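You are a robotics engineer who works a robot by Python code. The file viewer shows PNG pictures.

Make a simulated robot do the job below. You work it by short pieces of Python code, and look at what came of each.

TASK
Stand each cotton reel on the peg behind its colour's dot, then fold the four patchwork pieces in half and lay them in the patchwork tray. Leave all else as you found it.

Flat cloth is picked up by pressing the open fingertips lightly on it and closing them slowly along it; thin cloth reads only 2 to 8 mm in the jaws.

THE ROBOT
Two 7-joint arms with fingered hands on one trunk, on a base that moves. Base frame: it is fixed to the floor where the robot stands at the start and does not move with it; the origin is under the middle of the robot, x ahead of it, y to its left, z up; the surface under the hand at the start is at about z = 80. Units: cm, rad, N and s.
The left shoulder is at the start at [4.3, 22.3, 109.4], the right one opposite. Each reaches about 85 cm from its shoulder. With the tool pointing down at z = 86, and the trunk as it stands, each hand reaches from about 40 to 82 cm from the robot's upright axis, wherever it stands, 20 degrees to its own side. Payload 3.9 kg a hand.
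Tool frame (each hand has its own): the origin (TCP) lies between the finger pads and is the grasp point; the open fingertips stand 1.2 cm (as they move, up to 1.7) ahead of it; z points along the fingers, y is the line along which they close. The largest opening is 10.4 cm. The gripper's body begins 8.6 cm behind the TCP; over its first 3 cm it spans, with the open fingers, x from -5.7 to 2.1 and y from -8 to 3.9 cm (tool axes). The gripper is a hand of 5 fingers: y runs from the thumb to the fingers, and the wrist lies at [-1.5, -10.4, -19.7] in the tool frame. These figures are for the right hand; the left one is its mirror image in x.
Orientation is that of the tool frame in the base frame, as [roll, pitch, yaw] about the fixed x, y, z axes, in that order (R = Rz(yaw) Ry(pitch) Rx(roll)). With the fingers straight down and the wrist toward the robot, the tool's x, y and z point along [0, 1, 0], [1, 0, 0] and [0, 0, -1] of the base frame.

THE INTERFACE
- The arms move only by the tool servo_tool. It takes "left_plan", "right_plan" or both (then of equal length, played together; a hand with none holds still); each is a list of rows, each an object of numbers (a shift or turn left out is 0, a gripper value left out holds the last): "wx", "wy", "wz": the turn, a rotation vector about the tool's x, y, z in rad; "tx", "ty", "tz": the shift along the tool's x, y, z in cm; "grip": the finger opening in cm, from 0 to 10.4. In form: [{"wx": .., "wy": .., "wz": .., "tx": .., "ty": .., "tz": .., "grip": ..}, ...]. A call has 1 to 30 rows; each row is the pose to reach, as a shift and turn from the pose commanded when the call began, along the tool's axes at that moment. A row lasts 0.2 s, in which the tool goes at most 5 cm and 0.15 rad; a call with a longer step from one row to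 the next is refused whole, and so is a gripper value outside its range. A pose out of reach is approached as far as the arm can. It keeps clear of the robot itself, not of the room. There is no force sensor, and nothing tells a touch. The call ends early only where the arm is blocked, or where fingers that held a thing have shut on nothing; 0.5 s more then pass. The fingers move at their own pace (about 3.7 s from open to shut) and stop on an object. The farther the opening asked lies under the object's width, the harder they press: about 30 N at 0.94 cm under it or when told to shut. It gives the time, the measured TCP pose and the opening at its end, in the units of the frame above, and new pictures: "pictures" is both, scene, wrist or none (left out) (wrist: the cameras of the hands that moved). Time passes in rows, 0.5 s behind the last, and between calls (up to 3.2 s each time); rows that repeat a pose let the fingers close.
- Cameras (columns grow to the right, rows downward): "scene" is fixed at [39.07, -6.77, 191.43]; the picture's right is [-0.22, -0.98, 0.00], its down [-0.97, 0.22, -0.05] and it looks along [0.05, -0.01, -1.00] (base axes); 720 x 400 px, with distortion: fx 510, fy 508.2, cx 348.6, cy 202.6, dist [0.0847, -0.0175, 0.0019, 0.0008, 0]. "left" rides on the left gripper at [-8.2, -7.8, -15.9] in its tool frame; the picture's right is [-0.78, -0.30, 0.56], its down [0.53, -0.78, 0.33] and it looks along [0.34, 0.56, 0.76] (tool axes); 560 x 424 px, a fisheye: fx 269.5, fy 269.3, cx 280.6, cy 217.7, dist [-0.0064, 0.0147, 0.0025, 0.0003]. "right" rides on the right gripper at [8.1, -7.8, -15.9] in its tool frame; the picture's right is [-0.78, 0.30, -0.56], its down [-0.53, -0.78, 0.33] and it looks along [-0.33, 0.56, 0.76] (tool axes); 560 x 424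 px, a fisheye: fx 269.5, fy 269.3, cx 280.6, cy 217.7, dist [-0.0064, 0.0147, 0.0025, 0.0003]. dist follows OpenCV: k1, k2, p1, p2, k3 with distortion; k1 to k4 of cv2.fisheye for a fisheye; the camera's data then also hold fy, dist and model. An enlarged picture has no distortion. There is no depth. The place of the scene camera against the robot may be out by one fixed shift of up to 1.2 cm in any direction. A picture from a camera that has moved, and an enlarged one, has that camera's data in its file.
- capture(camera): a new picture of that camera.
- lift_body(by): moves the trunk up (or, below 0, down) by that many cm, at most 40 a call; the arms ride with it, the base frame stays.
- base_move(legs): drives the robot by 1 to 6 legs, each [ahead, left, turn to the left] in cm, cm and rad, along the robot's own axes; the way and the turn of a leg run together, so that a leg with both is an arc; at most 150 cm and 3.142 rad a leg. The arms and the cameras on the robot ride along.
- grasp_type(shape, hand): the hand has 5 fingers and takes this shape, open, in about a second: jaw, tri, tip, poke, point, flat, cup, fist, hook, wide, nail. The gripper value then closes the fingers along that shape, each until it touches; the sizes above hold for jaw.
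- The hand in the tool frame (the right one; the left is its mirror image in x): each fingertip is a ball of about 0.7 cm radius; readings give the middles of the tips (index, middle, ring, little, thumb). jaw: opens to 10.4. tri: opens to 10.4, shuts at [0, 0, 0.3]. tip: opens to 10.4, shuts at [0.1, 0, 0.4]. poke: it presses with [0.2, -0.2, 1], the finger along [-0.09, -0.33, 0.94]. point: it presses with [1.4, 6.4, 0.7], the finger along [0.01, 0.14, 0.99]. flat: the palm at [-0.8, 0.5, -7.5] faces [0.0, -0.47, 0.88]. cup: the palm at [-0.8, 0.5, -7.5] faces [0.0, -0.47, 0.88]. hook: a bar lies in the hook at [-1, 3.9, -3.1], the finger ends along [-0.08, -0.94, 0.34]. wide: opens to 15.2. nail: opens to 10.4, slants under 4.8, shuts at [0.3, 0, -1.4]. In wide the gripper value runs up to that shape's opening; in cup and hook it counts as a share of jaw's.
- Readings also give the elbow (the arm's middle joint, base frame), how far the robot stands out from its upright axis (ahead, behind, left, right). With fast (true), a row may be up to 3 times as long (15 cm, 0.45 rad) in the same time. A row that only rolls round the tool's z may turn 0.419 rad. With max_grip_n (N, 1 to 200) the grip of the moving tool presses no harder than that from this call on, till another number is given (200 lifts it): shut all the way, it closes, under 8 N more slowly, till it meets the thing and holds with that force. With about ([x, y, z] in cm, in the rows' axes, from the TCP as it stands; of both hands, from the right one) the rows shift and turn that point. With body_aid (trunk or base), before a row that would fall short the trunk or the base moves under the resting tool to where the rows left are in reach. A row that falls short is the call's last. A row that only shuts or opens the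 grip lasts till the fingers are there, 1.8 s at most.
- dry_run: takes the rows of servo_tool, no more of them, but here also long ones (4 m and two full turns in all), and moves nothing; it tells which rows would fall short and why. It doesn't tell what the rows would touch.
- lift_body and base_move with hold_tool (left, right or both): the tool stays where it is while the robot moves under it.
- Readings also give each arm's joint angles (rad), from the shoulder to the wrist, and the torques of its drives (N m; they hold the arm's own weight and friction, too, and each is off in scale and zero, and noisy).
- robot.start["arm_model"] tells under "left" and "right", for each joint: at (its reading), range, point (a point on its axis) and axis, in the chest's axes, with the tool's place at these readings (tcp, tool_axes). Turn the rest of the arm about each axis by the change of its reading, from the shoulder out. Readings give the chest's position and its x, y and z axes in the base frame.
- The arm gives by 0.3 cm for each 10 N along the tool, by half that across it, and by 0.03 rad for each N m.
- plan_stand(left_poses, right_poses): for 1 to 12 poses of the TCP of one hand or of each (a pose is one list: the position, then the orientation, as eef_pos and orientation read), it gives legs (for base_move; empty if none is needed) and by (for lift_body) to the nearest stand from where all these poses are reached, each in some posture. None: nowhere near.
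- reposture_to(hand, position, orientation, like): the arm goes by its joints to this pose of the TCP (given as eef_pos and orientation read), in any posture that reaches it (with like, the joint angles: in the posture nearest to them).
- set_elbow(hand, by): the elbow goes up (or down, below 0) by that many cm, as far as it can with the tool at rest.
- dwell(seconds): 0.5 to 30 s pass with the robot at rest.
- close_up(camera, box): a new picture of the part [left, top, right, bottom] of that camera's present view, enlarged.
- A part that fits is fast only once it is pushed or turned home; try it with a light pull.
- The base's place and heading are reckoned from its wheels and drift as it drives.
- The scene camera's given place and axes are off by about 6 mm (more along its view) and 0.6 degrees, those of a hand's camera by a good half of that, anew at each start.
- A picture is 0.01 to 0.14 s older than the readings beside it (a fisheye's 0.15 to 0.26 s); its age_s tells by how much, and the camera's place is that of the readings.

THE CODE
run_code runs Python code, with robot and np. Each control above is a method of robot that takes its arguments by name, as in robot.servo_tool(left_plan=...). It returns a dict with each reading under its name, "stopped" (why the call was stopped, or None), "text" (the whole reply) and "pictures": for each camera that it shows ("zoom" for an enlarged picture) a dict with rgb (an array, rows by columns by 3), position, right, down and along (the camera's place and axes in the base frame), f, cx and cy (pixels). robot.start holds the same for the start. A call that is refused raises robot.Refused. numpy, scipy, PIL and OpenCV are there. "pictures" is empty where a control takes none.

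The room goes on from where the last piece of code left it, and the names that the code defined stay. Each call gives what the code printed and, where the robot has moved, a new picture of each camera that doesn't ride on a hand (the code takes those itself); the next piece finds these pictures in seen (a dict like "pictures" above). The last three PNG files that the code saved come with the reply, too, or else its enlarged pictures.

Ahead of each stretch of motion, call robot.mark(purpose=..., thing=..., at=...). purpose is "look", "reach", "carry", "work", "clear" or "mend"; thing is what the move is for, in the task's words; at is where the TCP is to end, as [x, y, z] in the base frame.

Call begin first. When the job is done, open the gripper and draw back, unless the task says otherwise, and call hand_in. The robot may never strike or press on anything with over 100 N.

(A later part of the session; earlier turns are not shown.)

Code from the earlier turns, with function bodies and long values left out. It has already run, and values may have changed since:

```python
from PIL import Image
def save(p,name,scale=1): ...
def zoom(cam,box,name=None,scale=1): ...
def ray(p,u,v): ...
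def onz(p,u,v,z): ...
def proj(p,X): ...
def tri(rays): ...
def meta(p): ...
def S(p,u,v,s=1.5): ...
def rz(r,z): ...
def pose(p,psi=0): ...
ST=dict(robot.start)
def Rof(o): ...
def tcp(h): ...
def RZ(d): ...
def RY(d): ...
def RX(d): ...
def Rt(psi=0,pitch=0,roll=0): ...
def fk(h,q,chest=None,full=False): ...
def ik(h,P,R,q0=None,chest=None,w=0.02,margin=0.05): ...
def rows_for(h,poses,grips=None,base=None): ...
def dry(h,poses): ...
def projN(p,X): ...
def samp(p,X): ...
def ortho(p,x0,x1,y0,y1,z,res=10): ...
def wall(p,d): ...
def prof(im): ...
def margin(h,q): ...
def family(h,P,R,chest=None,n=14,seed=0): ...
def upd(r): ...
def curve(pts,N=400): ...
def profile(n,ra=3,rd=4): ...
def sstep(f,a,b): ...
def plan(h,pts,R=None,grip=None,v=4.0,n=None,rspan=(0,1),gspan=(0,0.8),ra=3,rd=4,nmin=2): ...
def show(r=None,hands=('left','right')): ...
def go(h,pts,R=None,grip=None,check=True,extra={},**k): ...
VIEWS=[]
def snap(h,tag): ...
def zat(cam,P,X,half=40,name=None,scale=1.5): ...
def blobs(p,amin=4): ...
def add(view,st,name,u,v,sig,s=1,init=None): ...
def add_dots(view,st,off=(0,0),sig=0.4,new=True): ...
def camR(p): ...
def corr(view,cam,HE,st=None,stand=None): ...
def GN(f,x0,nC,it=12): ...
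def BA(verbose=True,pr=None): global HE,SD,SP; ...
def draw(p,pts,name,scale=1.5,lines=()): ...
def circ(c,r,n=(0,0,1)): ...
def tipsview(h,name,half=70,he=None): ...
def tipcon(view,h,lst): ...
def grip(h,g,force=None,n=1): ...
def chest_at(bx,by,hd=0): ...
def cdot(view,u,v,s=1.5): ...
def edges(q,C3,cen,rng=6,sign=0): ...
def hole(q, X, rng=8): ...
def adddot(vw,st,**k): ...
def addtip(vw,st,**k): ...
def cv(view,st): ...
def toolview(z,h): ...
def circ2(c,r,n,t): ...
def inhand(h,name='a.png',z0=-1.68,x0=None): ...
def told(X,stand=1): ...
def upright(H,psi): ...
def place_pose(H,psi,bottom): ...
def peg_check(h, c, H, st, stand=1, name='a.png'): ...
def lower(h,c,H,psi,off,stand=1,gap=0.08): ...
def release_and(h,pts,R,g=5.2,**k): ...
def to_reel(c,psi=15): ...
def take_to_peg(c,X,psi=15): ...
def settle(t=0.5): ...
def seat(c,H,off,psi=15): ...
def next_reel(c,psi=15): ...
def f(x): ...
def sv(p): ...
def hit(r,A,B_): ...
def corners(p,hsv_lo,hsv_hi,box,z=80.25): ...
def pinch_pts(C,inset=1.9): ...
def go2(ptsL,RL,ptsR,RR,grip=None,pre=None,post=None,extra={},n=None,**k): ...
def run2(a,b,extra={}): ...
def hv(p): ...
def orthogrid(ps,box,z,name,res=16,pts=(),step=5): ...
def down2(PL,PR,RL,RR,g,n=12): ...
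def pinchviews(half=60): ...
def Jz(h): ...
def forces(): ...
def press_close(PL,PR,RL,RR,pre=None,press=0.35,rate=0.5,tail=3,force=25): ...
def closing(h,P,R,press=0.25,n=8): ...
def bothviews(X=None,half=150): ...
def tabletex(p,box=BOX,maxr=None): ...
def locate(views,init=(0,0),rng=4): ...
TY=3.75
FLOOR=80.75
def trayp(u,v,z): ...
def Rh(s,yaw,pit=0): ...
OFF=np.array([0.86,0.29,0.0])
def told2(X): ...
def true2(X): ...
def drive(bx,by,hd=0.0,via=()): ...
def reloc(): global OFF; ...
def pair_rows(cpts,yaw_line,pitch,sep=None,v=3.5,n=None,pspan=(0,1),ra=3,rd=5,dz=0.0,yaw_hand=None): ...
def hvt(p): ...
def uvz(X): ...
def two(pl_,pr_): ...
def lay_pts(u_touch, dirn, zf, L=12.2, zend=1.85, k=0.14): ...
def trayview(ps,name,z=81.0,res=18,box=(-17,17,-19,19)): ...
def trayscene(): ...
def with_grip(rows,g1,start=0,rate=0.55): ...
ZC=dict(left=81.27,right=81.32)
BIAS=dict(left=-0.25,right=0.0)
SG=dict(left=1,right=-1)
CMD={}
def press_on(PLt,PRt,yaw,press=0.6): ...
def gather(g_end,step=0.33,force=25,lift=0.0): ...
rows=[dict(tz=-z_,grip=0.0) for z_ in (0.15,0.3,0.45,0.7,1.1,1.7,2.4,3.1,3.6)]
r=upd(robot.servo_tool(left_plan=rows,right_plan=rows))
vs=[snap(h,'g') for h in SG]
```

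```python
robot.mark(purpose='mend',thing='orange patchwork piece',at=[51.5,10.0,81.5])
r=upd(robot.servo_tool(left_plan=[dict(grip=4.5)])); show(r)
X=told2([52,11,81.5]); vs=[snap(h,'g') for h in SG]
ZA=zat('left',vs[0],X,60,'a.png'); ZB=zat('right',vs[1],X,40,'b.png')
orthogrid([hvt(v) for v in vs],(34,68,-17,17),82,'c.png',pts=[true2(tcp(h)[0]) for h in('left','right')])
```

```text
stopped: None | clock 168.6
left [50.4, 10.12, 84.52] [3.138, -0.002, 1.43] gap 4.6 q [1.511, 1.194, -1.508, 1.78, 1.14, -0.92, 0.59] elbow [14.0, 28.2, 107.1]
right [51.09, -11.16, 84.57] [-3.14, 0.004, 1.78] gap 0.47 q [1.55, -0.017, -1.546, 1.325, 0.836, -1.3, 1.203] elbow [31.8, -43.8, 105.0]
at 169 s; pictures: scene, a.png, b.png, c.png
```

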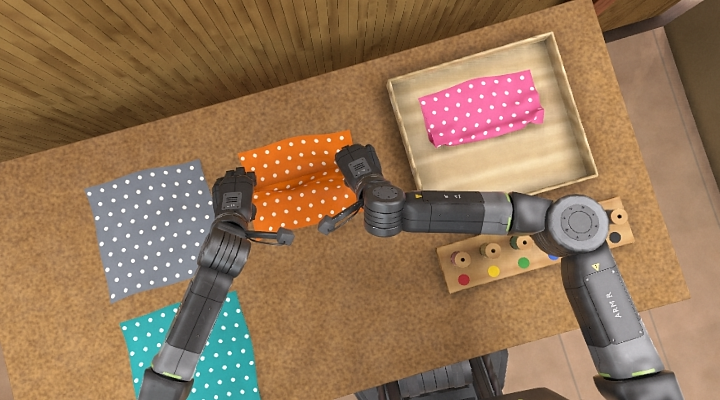

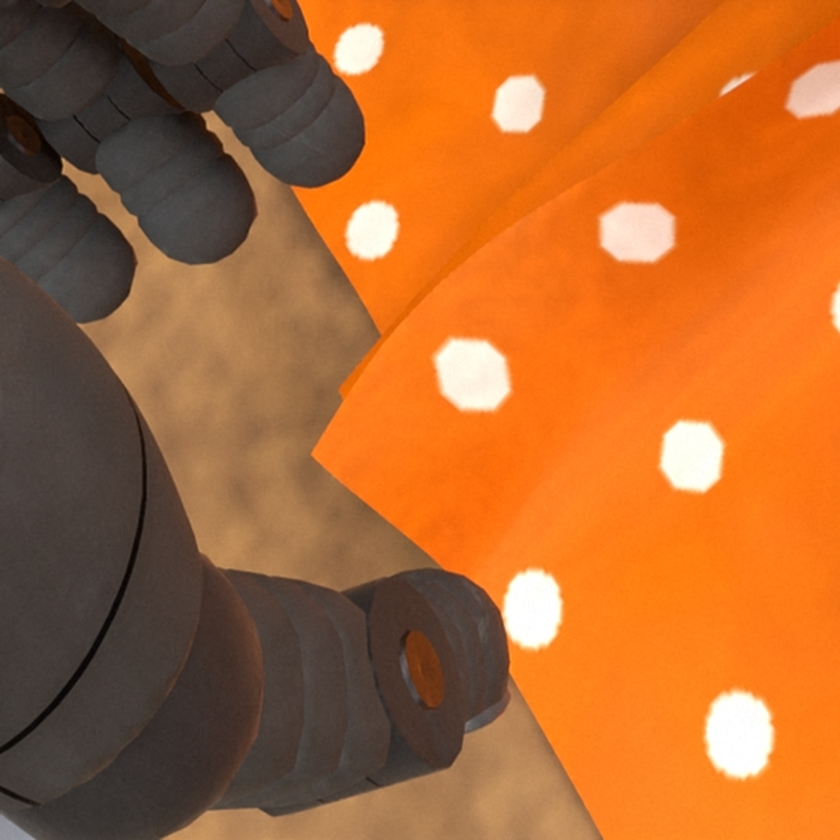

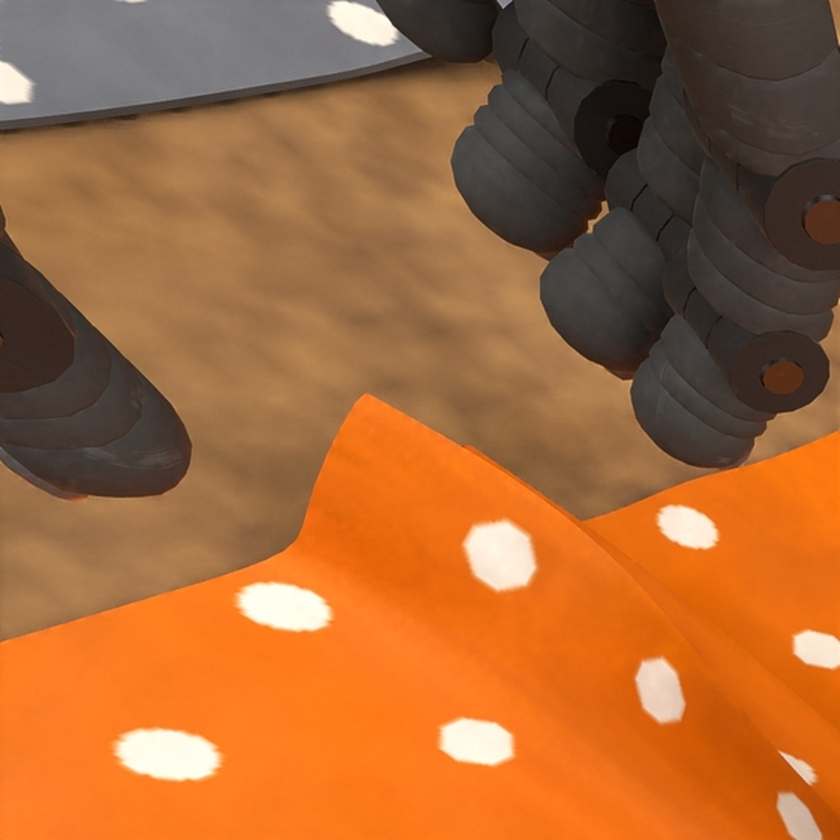

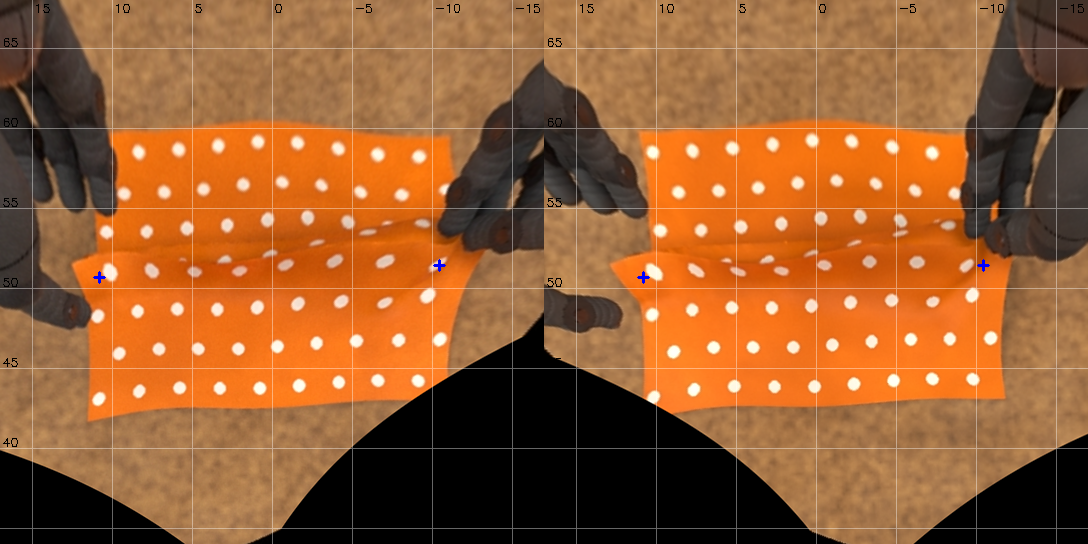

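```python
print(tri([S(hvt(ZA),311,455),S(hvt(ZB),366,394)]),tri([S(hvt(ZA),472,374),S(hvt(ZB),500,555)]),tri([S(hvt(ZA),637,232),S(hvt(ZB),660,690)]))
P=told2([51.8,10.2,81.5]); R=Rh(1,2.0-OFF[2],-1.0)
r=go('left',[P+[0,0,1.8],P],R,v=1.0,ra=2,rd=3)
rows=[dict(tz=0.002*i,grip=0.0) for i in range(11)]
r=upd(robot.servo_tool(left_plan=rows,max_grip_n=9)); show(r); print(ST['left_fingertips'],ST['right_fingertips']); pinchviews()
```

```text
(array([51.08, 12.18, 82.73]), [0.03, 0.03]) (array([51.04, 10.19, 81.87]), [0.03, 0.03]) (array([51.15,  7.56, 81.85]), [0.04, 0.04])
stopped: None | clock 170.2
left [51.58, 9.57, 81.52] [3.122, -0.007, 1.43] gap 4.62 q [1.45, 1.148, -1.52, 1.733, 1.065, -0.853, 0.628] elbow [15.1, 27.5, 105.9]
stopped: None | clock 174.9
left [51.59, 9.51, 81.58] [3.122, -0.007, 1.43] gap 0.0 q [1.45, 1.148, -1.52, 1.733, 1.066, -0.853, 0.628] elbow [15.2, 27.5, 105.9]
right [51.08, -11.16, 84.57] [-3.14, 0.004, 1.78] gap 0.47 q [1.55, -0.017, -1.546, 1.323, 0.836, -1.299, 1.201] elbow [31.8, -43.8, 105.0]
[[-0.68, 0.66, 0.52], [1.19, 0.33, 0.68], [2.71, -0.01, 0.09], [4.29, 0.09, -1.23], [0.0, -0.92, 0.49]] [[0.9, 0.99, 0.37], [-1.18, 1.26, 0.34], [-2.66, 0.64, 0.04], [-4.26, 0.93, -1.26], [-0.01, 0.11, 0.03]]
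at 175 s; pictures: scene, a.png, b.png
```

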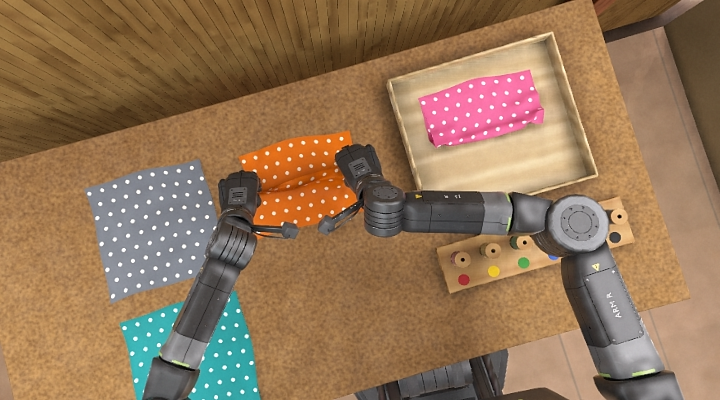

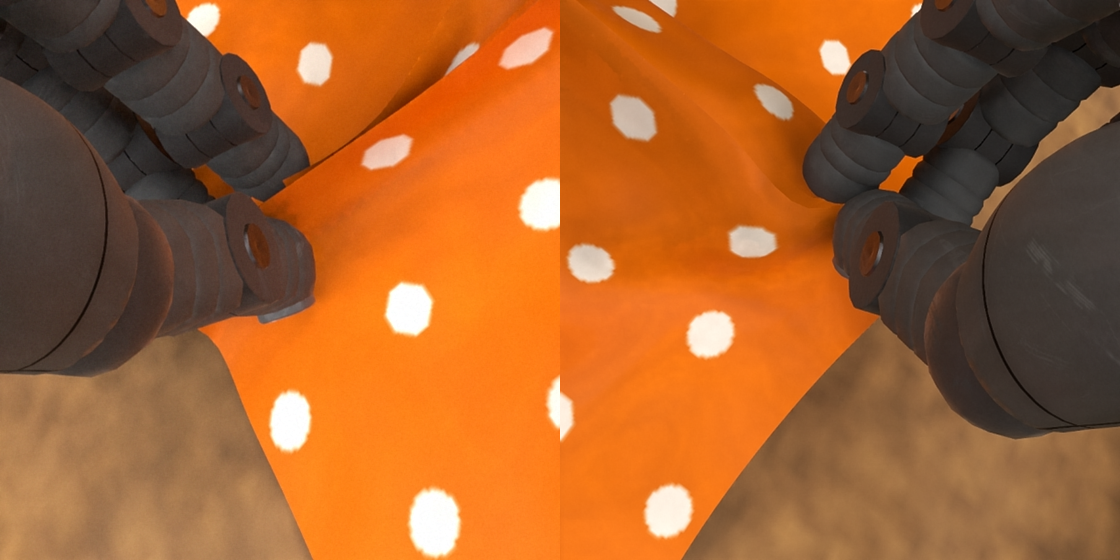

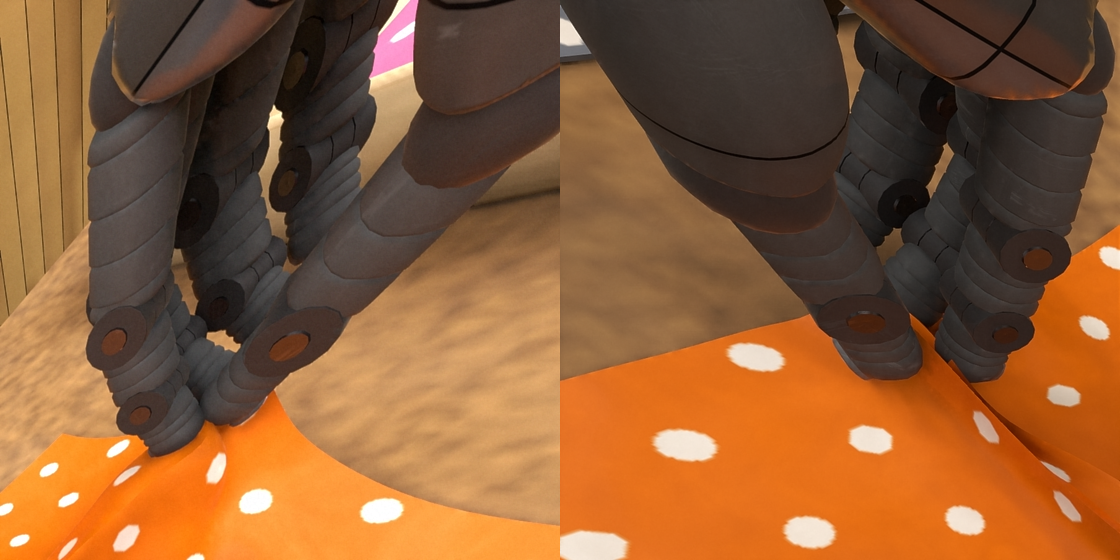

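```python
robot.mark(purpose='mend',thing='orange patchwork piece',at=[52.0,-11.1,81.6])
pr,_=tcp('right'); P=told2([52.15,-10.4,81.6]); R=Rh(-1,2.0-OFF[2],-1.0)
ps=[(pr-[0,0,0.4],R),(pr-[0,0,0.8],R),(pr-[0,0,1.0],R),(pr+[0.2,0,-1.1],R),(pr+[0.4,0,-1.2],R),(pr+[0.6,0,-1.4],R),(P+[0,0,1.1],R),(P+[0,0,0.5],R),(P,R)]
r=upd(robot.servo_tool(right_plan=rows_for('right',ps,[None,None]+[4.2]*7),max_grip_n=9)); show(r); pinchviews()
vs=[snap(h,'g') for h in SG]; orthogrid([hvt(v) for v in vs],(34,68,-17,17),80.2,'c.png',pts=[true2(tcp(h)[0]) for h in('left','right')])
```

```text
stopped: None | clock 177.1
left [51.59, 9.51, 81.58] [3.122, -0.007, 1.43] gap 0.0 q [1.45, 1.148, -1.52, 1.733, 1.066, -0.853, 0.628] elbow [15.2, 27.5, 105.9]
right [51.83, -11.05, 81.63] [3.126, 0.003, 1.78] gap 4.31 q [1.497, -0.028, -1.574, 1.281, 0.775, -1.243, 1.211] elbow [31.5, -43.5, 103.2]
at 177 s; pictures: scene, a.png, b.png, c.png
```

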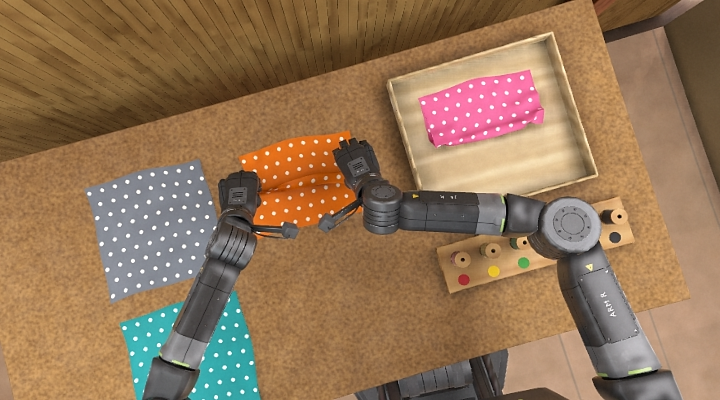

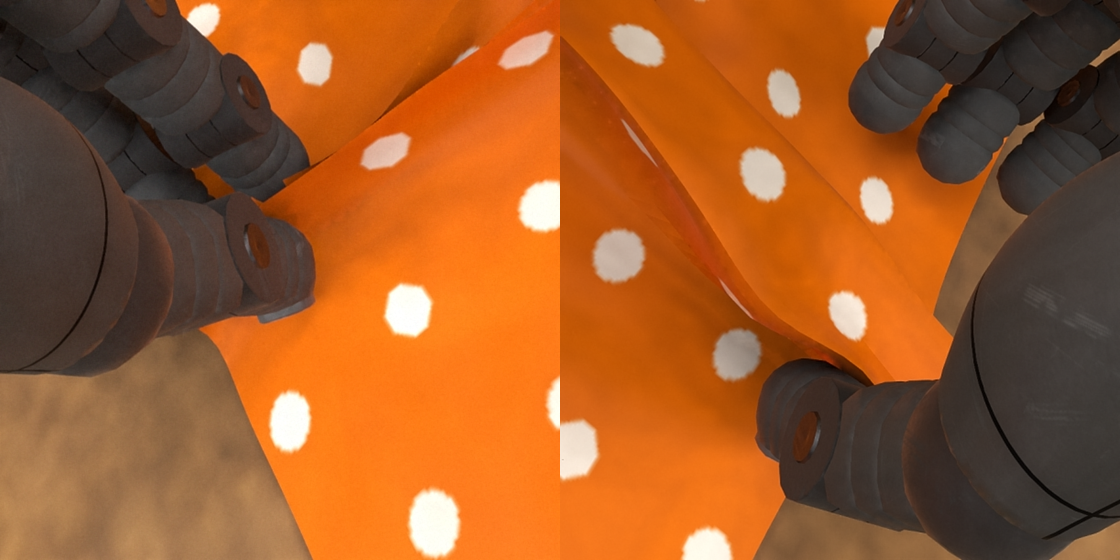

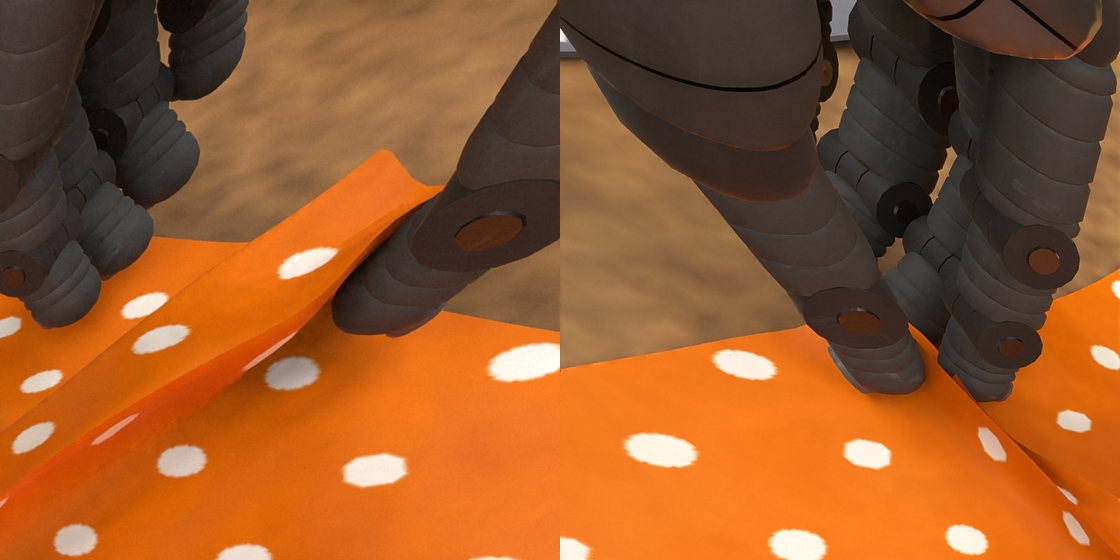

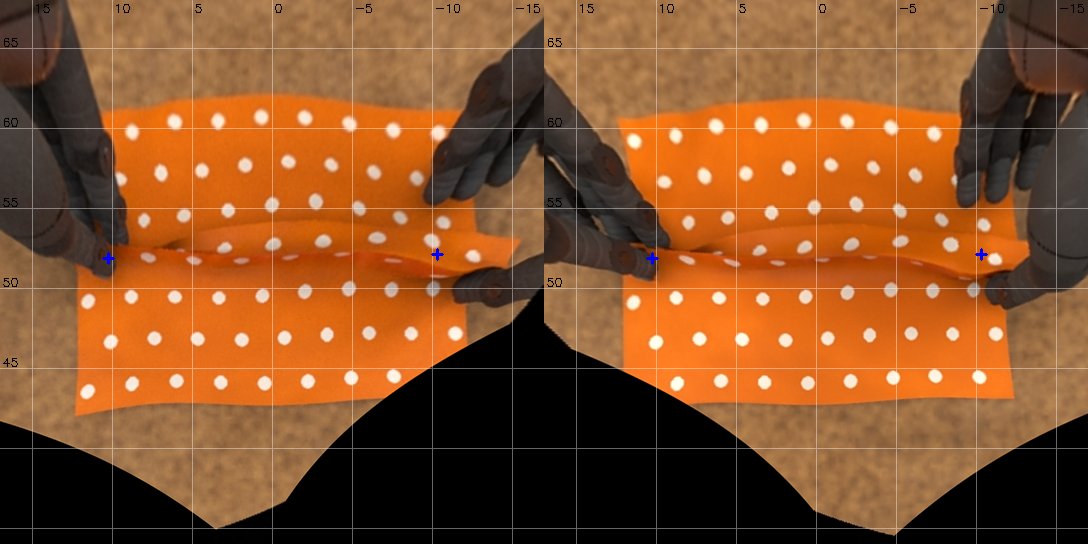

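```python
robot.mark(purpose='work',thing='orange patchwork piece',at=[51.8,-11.1,98.5])
rows=[dict(tz=0.002*i,grip=0.0) for i in range(10)]
r=upd(robot.servo_tool(right_plan=rows,max_grip_n=9)); show(r); print(ST['left_fingertips'],ST['right_fingertips'])
tp=np.array(ST['right_fingertips'])
if tp[4,1]<-0.4:
    c0=true2((tcp('left')[0]+tcp('right')[0])/2)
    r=run2(*pair_rows([np.r_[c0[:2],98.0]],1.0,0,v=2.2,ra=4,rd=3)); print(ST['left_fingertips'],ST['right_fingertips'])
pinchviews(); bothviews()
```

```text
stopped: None | clock 180.9
left [51.58, 9.51, 81.58] [3.122, -0.007, 1.43] gap 0.0 q [1.45, 1.147, -1.52, 1.731, 1.066, -0.853, 0.628] elbow [15.2, 27.5, 105.9]
right [51.83, -11.06, 81.72] [3.126, 0.003, 1.78] gap 0.0 q [1.499, -0.028, -1.573, 1.281, 0.775, -1.243, 1.21] elbow [31.5, -43.4, 103.3]
[[-0.68, 0.66, 0.52], [1.19, 0.33, 0.68], [2.71, -0.01, 0.09], [4.29, 0.09, -1.23], [0.0, -0.92, 0.49]] [[0.68, 0.53, 0.48], [-1.08, 0.71, 0.47], [-2.78, 0.01, -0.01], [-4.13, 0.16, -1.23], [0.02, -1.04, 0.44]]
stopped: None | clock 183.4
left [51.57, 9.56, 97.87] [3.14, 0.003, 1.414] gap 0.0 q [1.752, 1.138, -1.388, 1.712, 1.358, -1.218, 0.457] elbow [15.8, 27.4, 110.6]
right [51.86, -11.09, 97.93] [-3.138, 0.0, 1.761] gap 0.0 q [1.845, -0.035, -1.508, 1.262, 1.126, -1.382, 1.133] elbow [31.6, -43.2, 114.5]
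[[-0.68, 0.66, 0.52], [1.19, 0.33, 0.68], [2.71, -0.01, 0.09], [4.29, 0.09, -1.23], [0.0, -0.92, 0.49]] [[0.68, 0.53, 0.48], [-1.06, 0.74, 0.64], [-2.78, 0.01, -0.01], [-4.13, 0.16, -1.23], [0.02, -1.04, 0.44]]
at 184 s; pictures: scene, a.png, b.png, c.png
```

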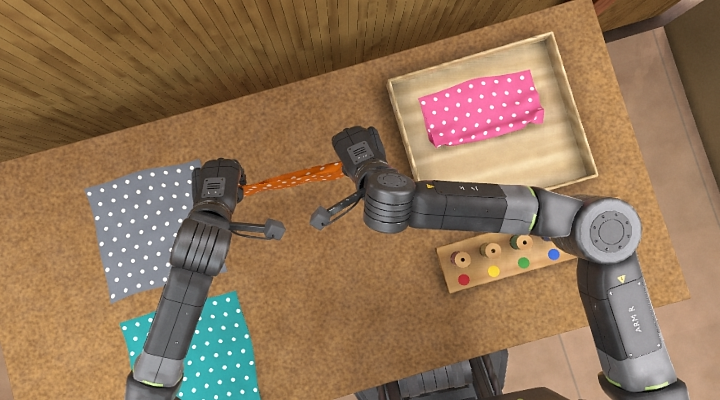

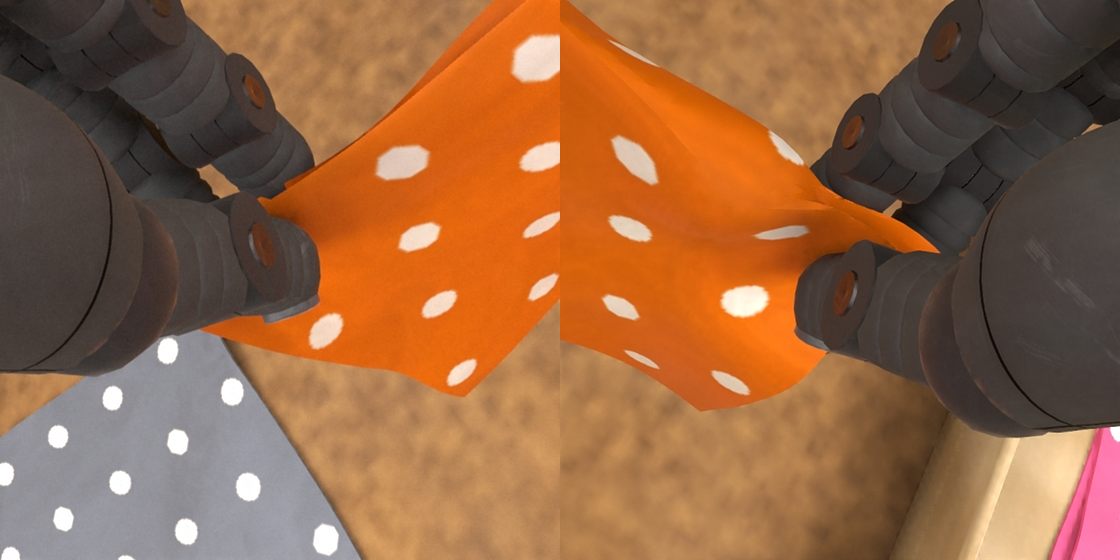

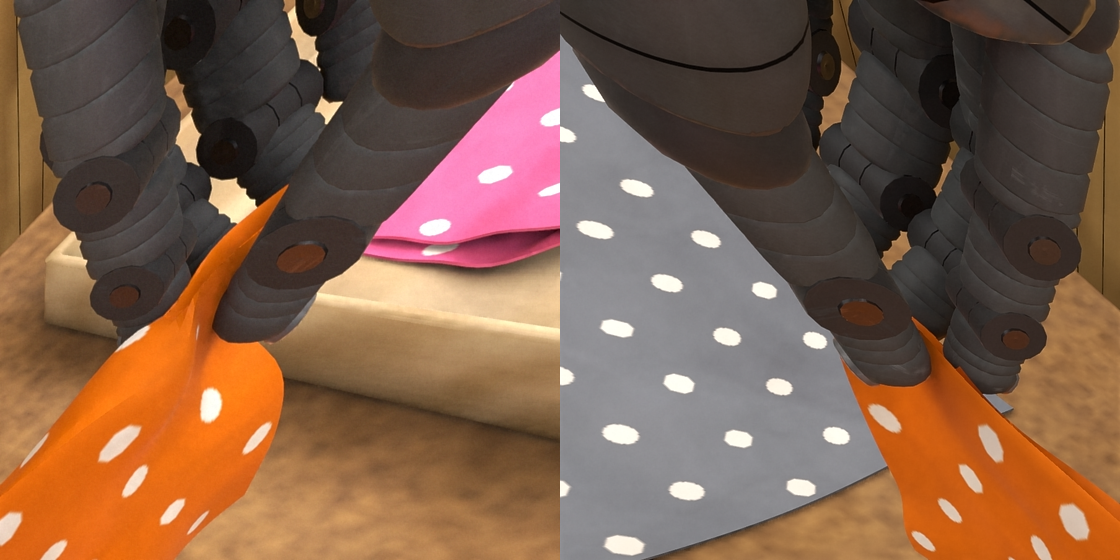

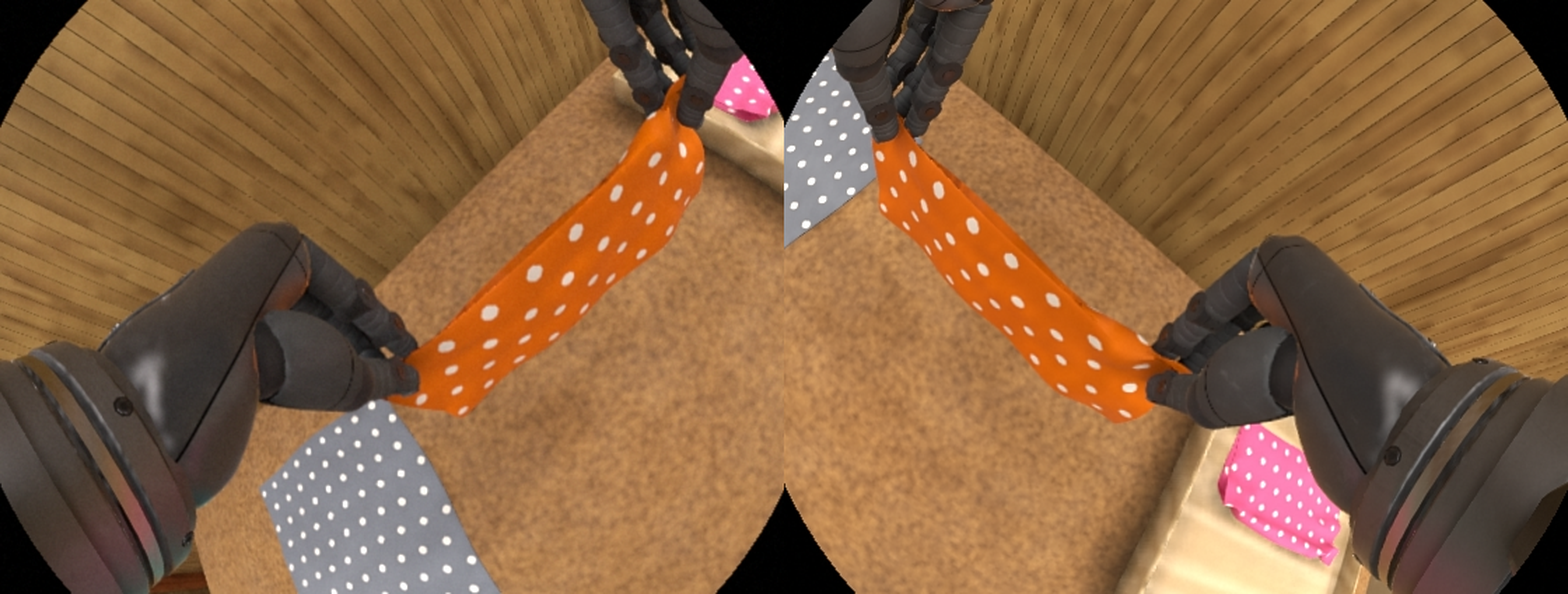

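```python
def two_t(pl_,pr_):
    X,e=tri([S(hvt(VIEWS[-2]),*pl_,1.4),S(hvt(VIEWS[-1]),pr_[0]-784,pr_[1],1.4)]); c=true2((tcp('left')[0]+tcp('right')[0])/2); return X-c,e
print('NL',two_t((465,415),(881,214)),'NR',two_t((674,237),(1118,422)))
vs=VIEWS[-2:]
ims=[zat('left',vs[0],tcp('right')[0]-[0,0,8],45)['rgb'],zat('right',vs[1],tcp('left')[0]-[0,0,8],45)['rgb']]
Image.fromarray(np.hstack(ims)).save('a.png')
ch=None
for h,s in SG.items():
    for u,z,pit in((-12,97,0),(-15.3,92,8),(-9,88,14),(-4,82.9,18)):
        q,e=ik(h,told2(trayp(u,10.3*s,z)),Rh(s,TY,pit),np.array(ST[h+'_joint angles'])); print('  ',h,u,z,q,round(e,2),margin(h,q),fk(h,q,None,True)[2][3])
```

```text
NL (array([ -1.  ,  11.87, -10.84]), [0.03, 0.03]) NR (array([  8.  , -21.63, -37.42]), [0.99, 0.99])
   left -12 97 [ 1.83  0.11 -1.48  1.76  1.09 -1.63  1.52] 0.0 (0.38, 6) [ 32.51   0.3  114.06]
   left -15.3 92 [ 1.76  0.11 -1.53  1.8   1.15 -1.59  1.59] 0.0 (0.41, 6) [ 32.79   0.33 111.66]
   left -9 88 [ 1.69  0.11 -1.56  1.52  1.18 -1.45  1.35] 0.0 (0.51, 2) [ 32.89   0.27 109.08]
   left -4 82.9 [ 1.58  0.05 -1.56  1.23  1.19 -1.35  1.13] 0.0 (0.45, 2) [ 32.73  -1.62 105.72]
   right -12 97 [ 1.81  1.28 -1.46  2.05  1.37 -1.2   0.57] 0.0 (0.46, 4) [ 10.42 -76.41 110.97]
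   right -15.3 92 [ 1.76  1.3  -1.53  2.09  1.39 -1.21  0.58] 0.0 (0.42, 4) [  9.63 -76.7  110.22]
   right -9 88 [ 1.66  1.09 -1.53  1.77  1.42 -1.21  0.47] 0.0 (0.74, 4) [ 16.16 -73.78 109.01]
   right -4 82.9 [ 1.55  0.9  -1.51  1.47  1.43 -1.18  0.35] 0.0 (0.83, 6) [ 20.84 -70.29 106.56]
at 184 s; pictures: a.png
```

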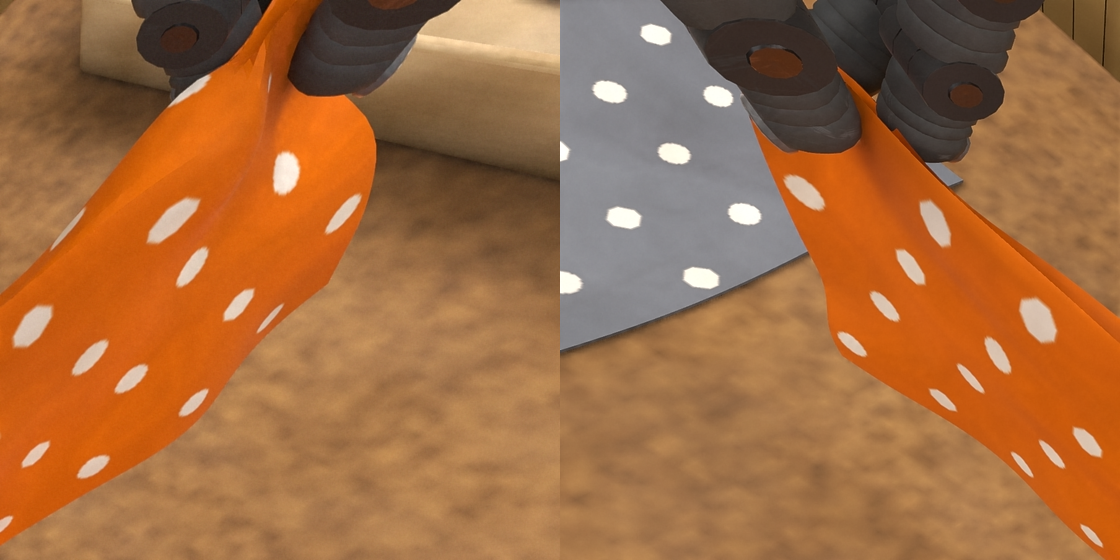

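```python
robot.mark(purpose='carry',thing='orange patchwork piece',at=[float(x) for x in trayp(-5,-10.3,83.8)])
r=run2(*pair_rows([trayp(-9,14,98),trayp(-10.5,0,97),trayp(-11.5,0,93.3),trayp(-15.2,0,92.3)],TY,6,pspan=(0.6,1),rd=6))
print(ST['left_fingertips'],ST['right_fingertips']); bothviews()
if r and not r['stopped']:
    pts=lay_pts(-14.0,1,FLOOR+0.05,L=10.3,zend=3.0); print([uvz(p) for p in pts])
    pts[-1]=trayp(-4.8,0,83.8)
    r=run2(*pair_rows(pts,TY,18,v=1.2,ra=2,rd=4))
    print(ST['left_fingertips'],ST['right_fingertips']); pinchviews(); trayview([trayscene()],'c.png',res=24)
```

```text
stopped: None | clock 188.9
left [38.07, -32.58, 92.29] [-3.039, 0.016, 1.455] gap 0.0 q [1.759, 0.131, -1.522, 1.843, 1.112, -1.609, 1.599] elbow [32.6, 0.6, 111.8]
right [39.47, -53.25, 92.09] [-3.044, -0.016, 1.805] gap 0.0 q [1.693, 1.309, -1.454, 2.128, 1.342, -1.211, 0.618] elbow [9.3, -77.2, 109.6]
[[-0.68, 0.66, 0.52], [1.19, 0.33, 0.68], [2.71, -0.01, 0.09], [4.29, 0.09, -1.23], [0.0, -0.92, 0.49]] [[0.68, 0.53, 0.48], [-1.06, 0.74, 0.64], [-2.78, 0.01, -0.01], [-4.13, 0.16, -1.23], [0.02, -1.04, 0.44]]
[array([-14.  ,  -0.  ,  91.34]), array([-11.5 ,   0.  ,  90.49]), array([-9.44, -0.  , 89.06]), array([-7.69, -0.  , 87.47]), array([-6.11,  0.  , 85.71]), array([-4.69, -0.  , 83.63])]
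stopped: None | clock 192.2
left [48.69, -32.03, 83.83] [-2.832, 0.053, 1.473] gap 0.0 q [1.599, 0.082, -1.553, 1.292, 1.197, -1.367, 1.166] elbow [32.6, -1.1, 106.5]
right [50.01, -52.58, 83.77] [-2.834, -0.056, 1.799] gap 0.0 q [1.588, 0.923, -1.534, 1.525, 1.44, -1.19, 0.387] elbow [20.3, -71.1, 107.3]
[[-0.68, 0.66, 0.52], [1.19, 0.33, 0.68], [2.71, -0.01, 0.09], [4.29, 0.09, -1.23], [0.0, -0.92, 0.49]] [[0.68, 0.53, 0.48], [-1.06, 0.74, 0.64], [-2.78, 0.01, -0.01], [-4.13, 0.16, -1.23], [0.02, -1.04, 0.44]]
at 192 s; pictures: scene, a.png, b.png, c.png
```

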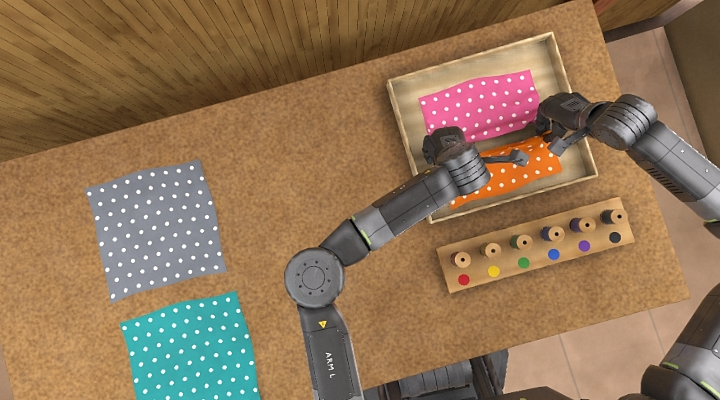

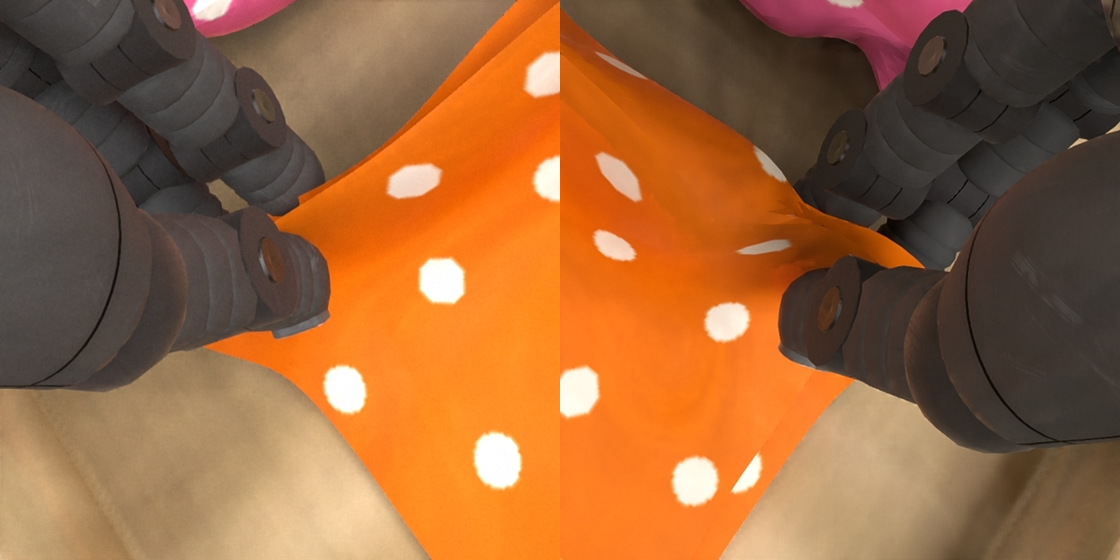

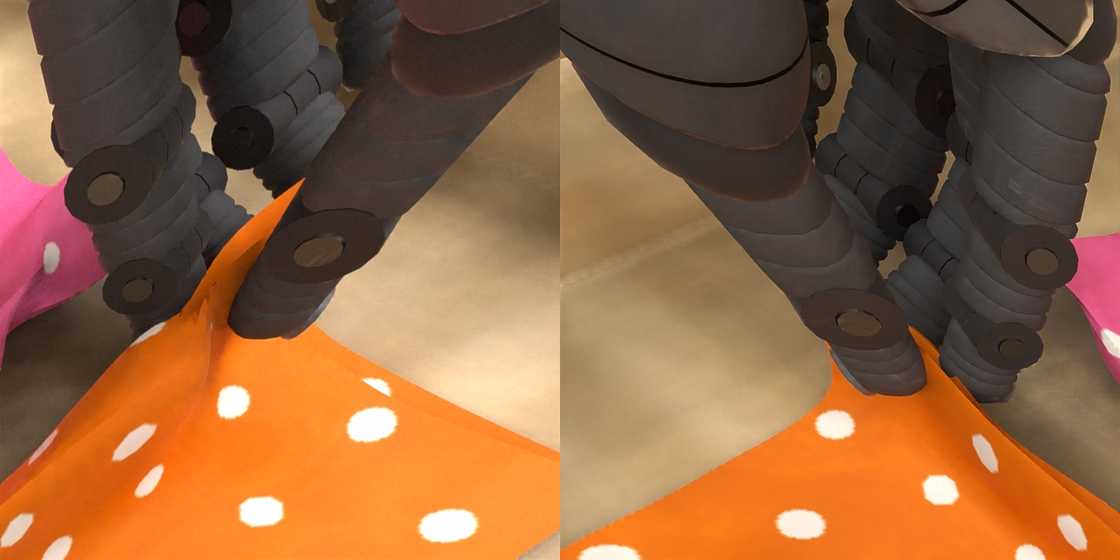

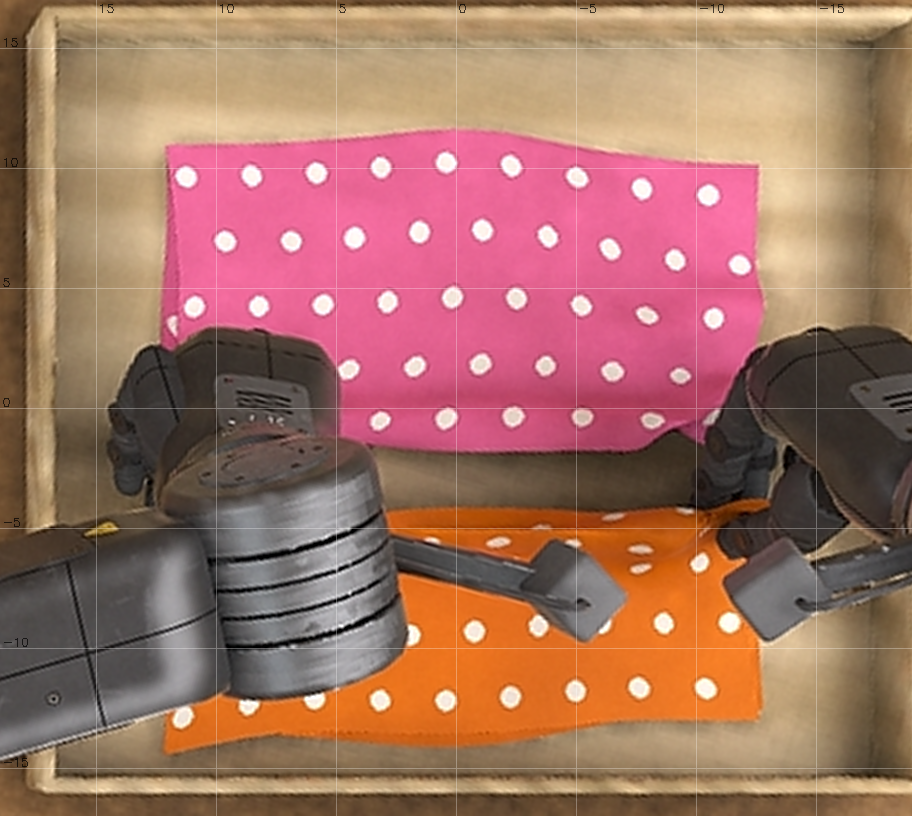

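```python
robot.mark(purpose='work',thing='orange patchwork piece',at=[float(x) for x in trayp(-1.5,-10.3,84.1)])
r=run2(*with_grip(pair_rows([trayp(-4.4,0,84.2),trayp(-1.5,0,84.1)],TY,-18,n=11,ra=5,rd=2,pspan=(0,0.9)),2.8,rate=0.6))
pinchviews(); trayview([trayscene()],'c.png',res=24)
```

```text
stopped: None | clock 194.7
left [51.94, -31.79, 84.04] [2.838, -0.05, 1.466] gap 2.7 q [1.606, 0.119, -1.775, 1.609, 0.506, -1.353, 1.616] elbow [32.6, 0.2, 106.4]
right [53.32, -52.41, 84.09] [2.836, 0.055, 1.798] gap 2.7 q [1.386, 1.126, -1.494, 1.859, 0.661, -0.681, 0.873] elbow [14.2, -74.8, 104.8]
at 195 s; pictures: scene, a.png, b.png, c.png
```

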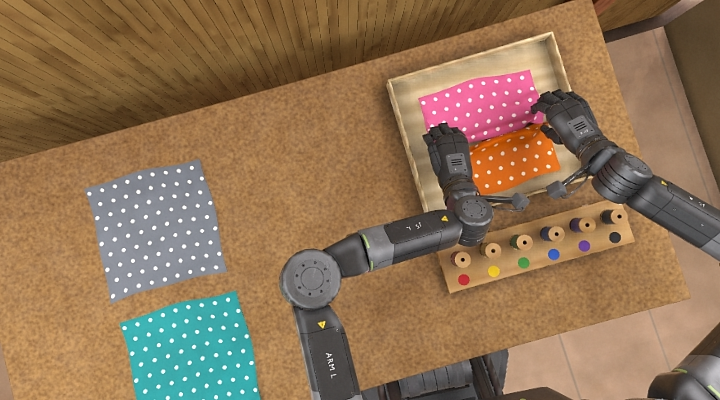

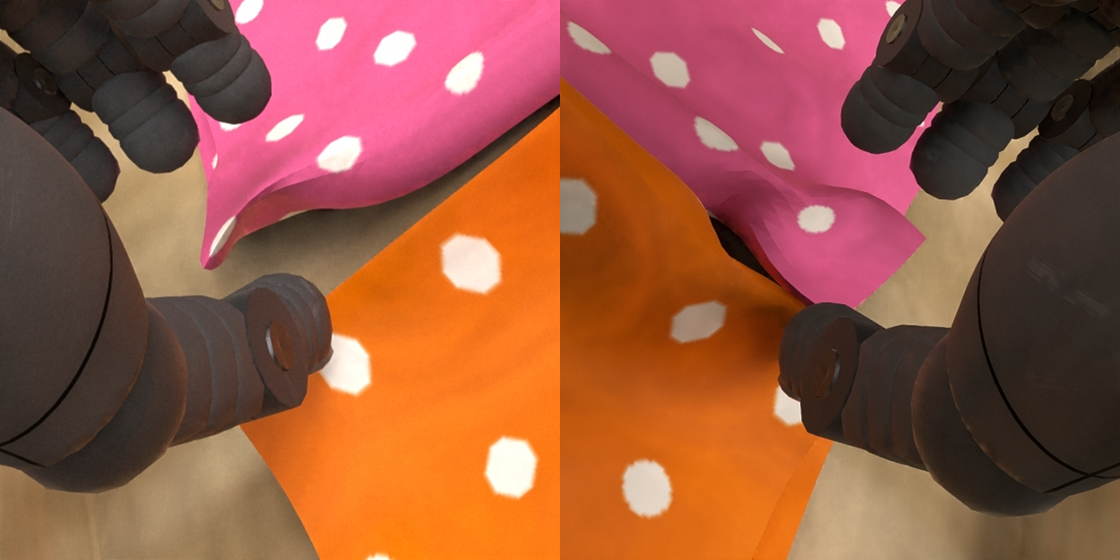

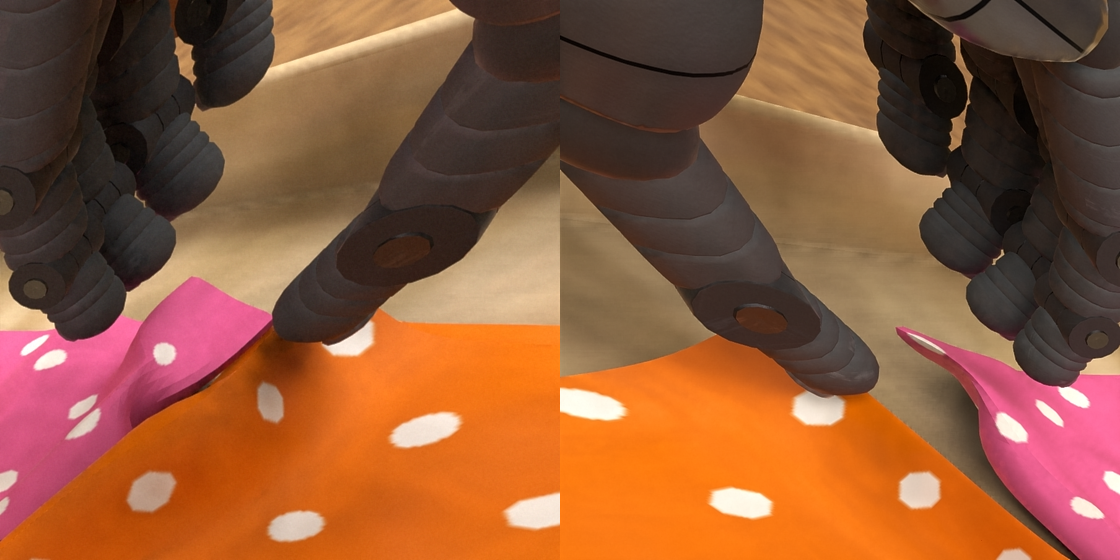

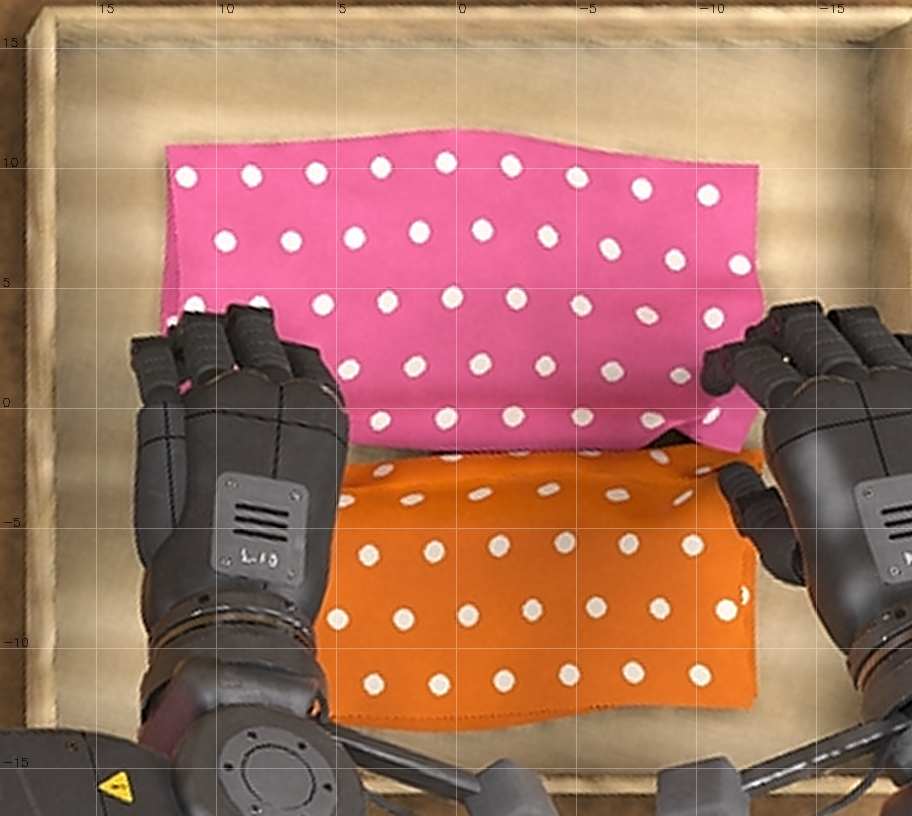

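```python
robot.mark(purpose='reach',thing='grey patchwork piece',at=[49.3,21.5,81.3])
c0=true2((tcp('left')[0]+tcp('right')[0])/2)
r=run2(*with_grip(pair_rows([c0+[0,0,9],(51,-20,92),(50.5,-1,89)],2.3,0,sep=21.1,pspan=(0.1,0.8),v=4),5.5,start=3))
if r and not r['stopped']:
    r=drive(-5.7,10); vs=reloc()
    orthogrid([hvt(v) for v in vs],(32,66,15,49),80.2,'a.png',pts=[true2(tcp(h)[0]) for h in('left','right')])
    trayview([trayscene()],'b.png',res=24)
```

```text
stopped: None | clock 198.9
left [49.96, 8.76, 89.06] [-3.14, 0.0, 1.436] gap 5.45 q [1.756, 1.189, -1.67, 1.827, 1.222, -0.984, 0.634] elbow [14.3, 28.1, 110.2]
right [50.45, -12.26, 89.08] [3.14, -0.003, 1.786] gap 5.43 q [1.623, 0.031, -1.504, 1.408, 0.904, -1.36, 1.197] elbow [32.1, -45.4, 107.5]
legs [[-1.6758543295229291, 33.50235946366389, 0.0]]
stopped: None | clock 201.7
left [48.43, 42.88, 89.01] [-3.14, 0.0, 1.44] gap 5.45 q [1.756, 1.19, -1.67, 1.826, 1.222, -0.983, 0.632] elbow [12.7, 62.0, 110.1]
right [49.01, 21.81, 89.11] [3.14, -0.002, 1.791] gap 5.43 q [1.625, 0.03, -1.504, 1.408, 0.904, -1.36, 1.196] elbow [30.8, -11.4, 107.5]
[-6.43, 10.18, -0.007] [-5.52, 10.47, 109.74]
stand offset [ 0.26 -0.43 -0.15] ncc 0.71 n 18452
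at 202 s; pictures: scene, c.png, a.png, b.png
```

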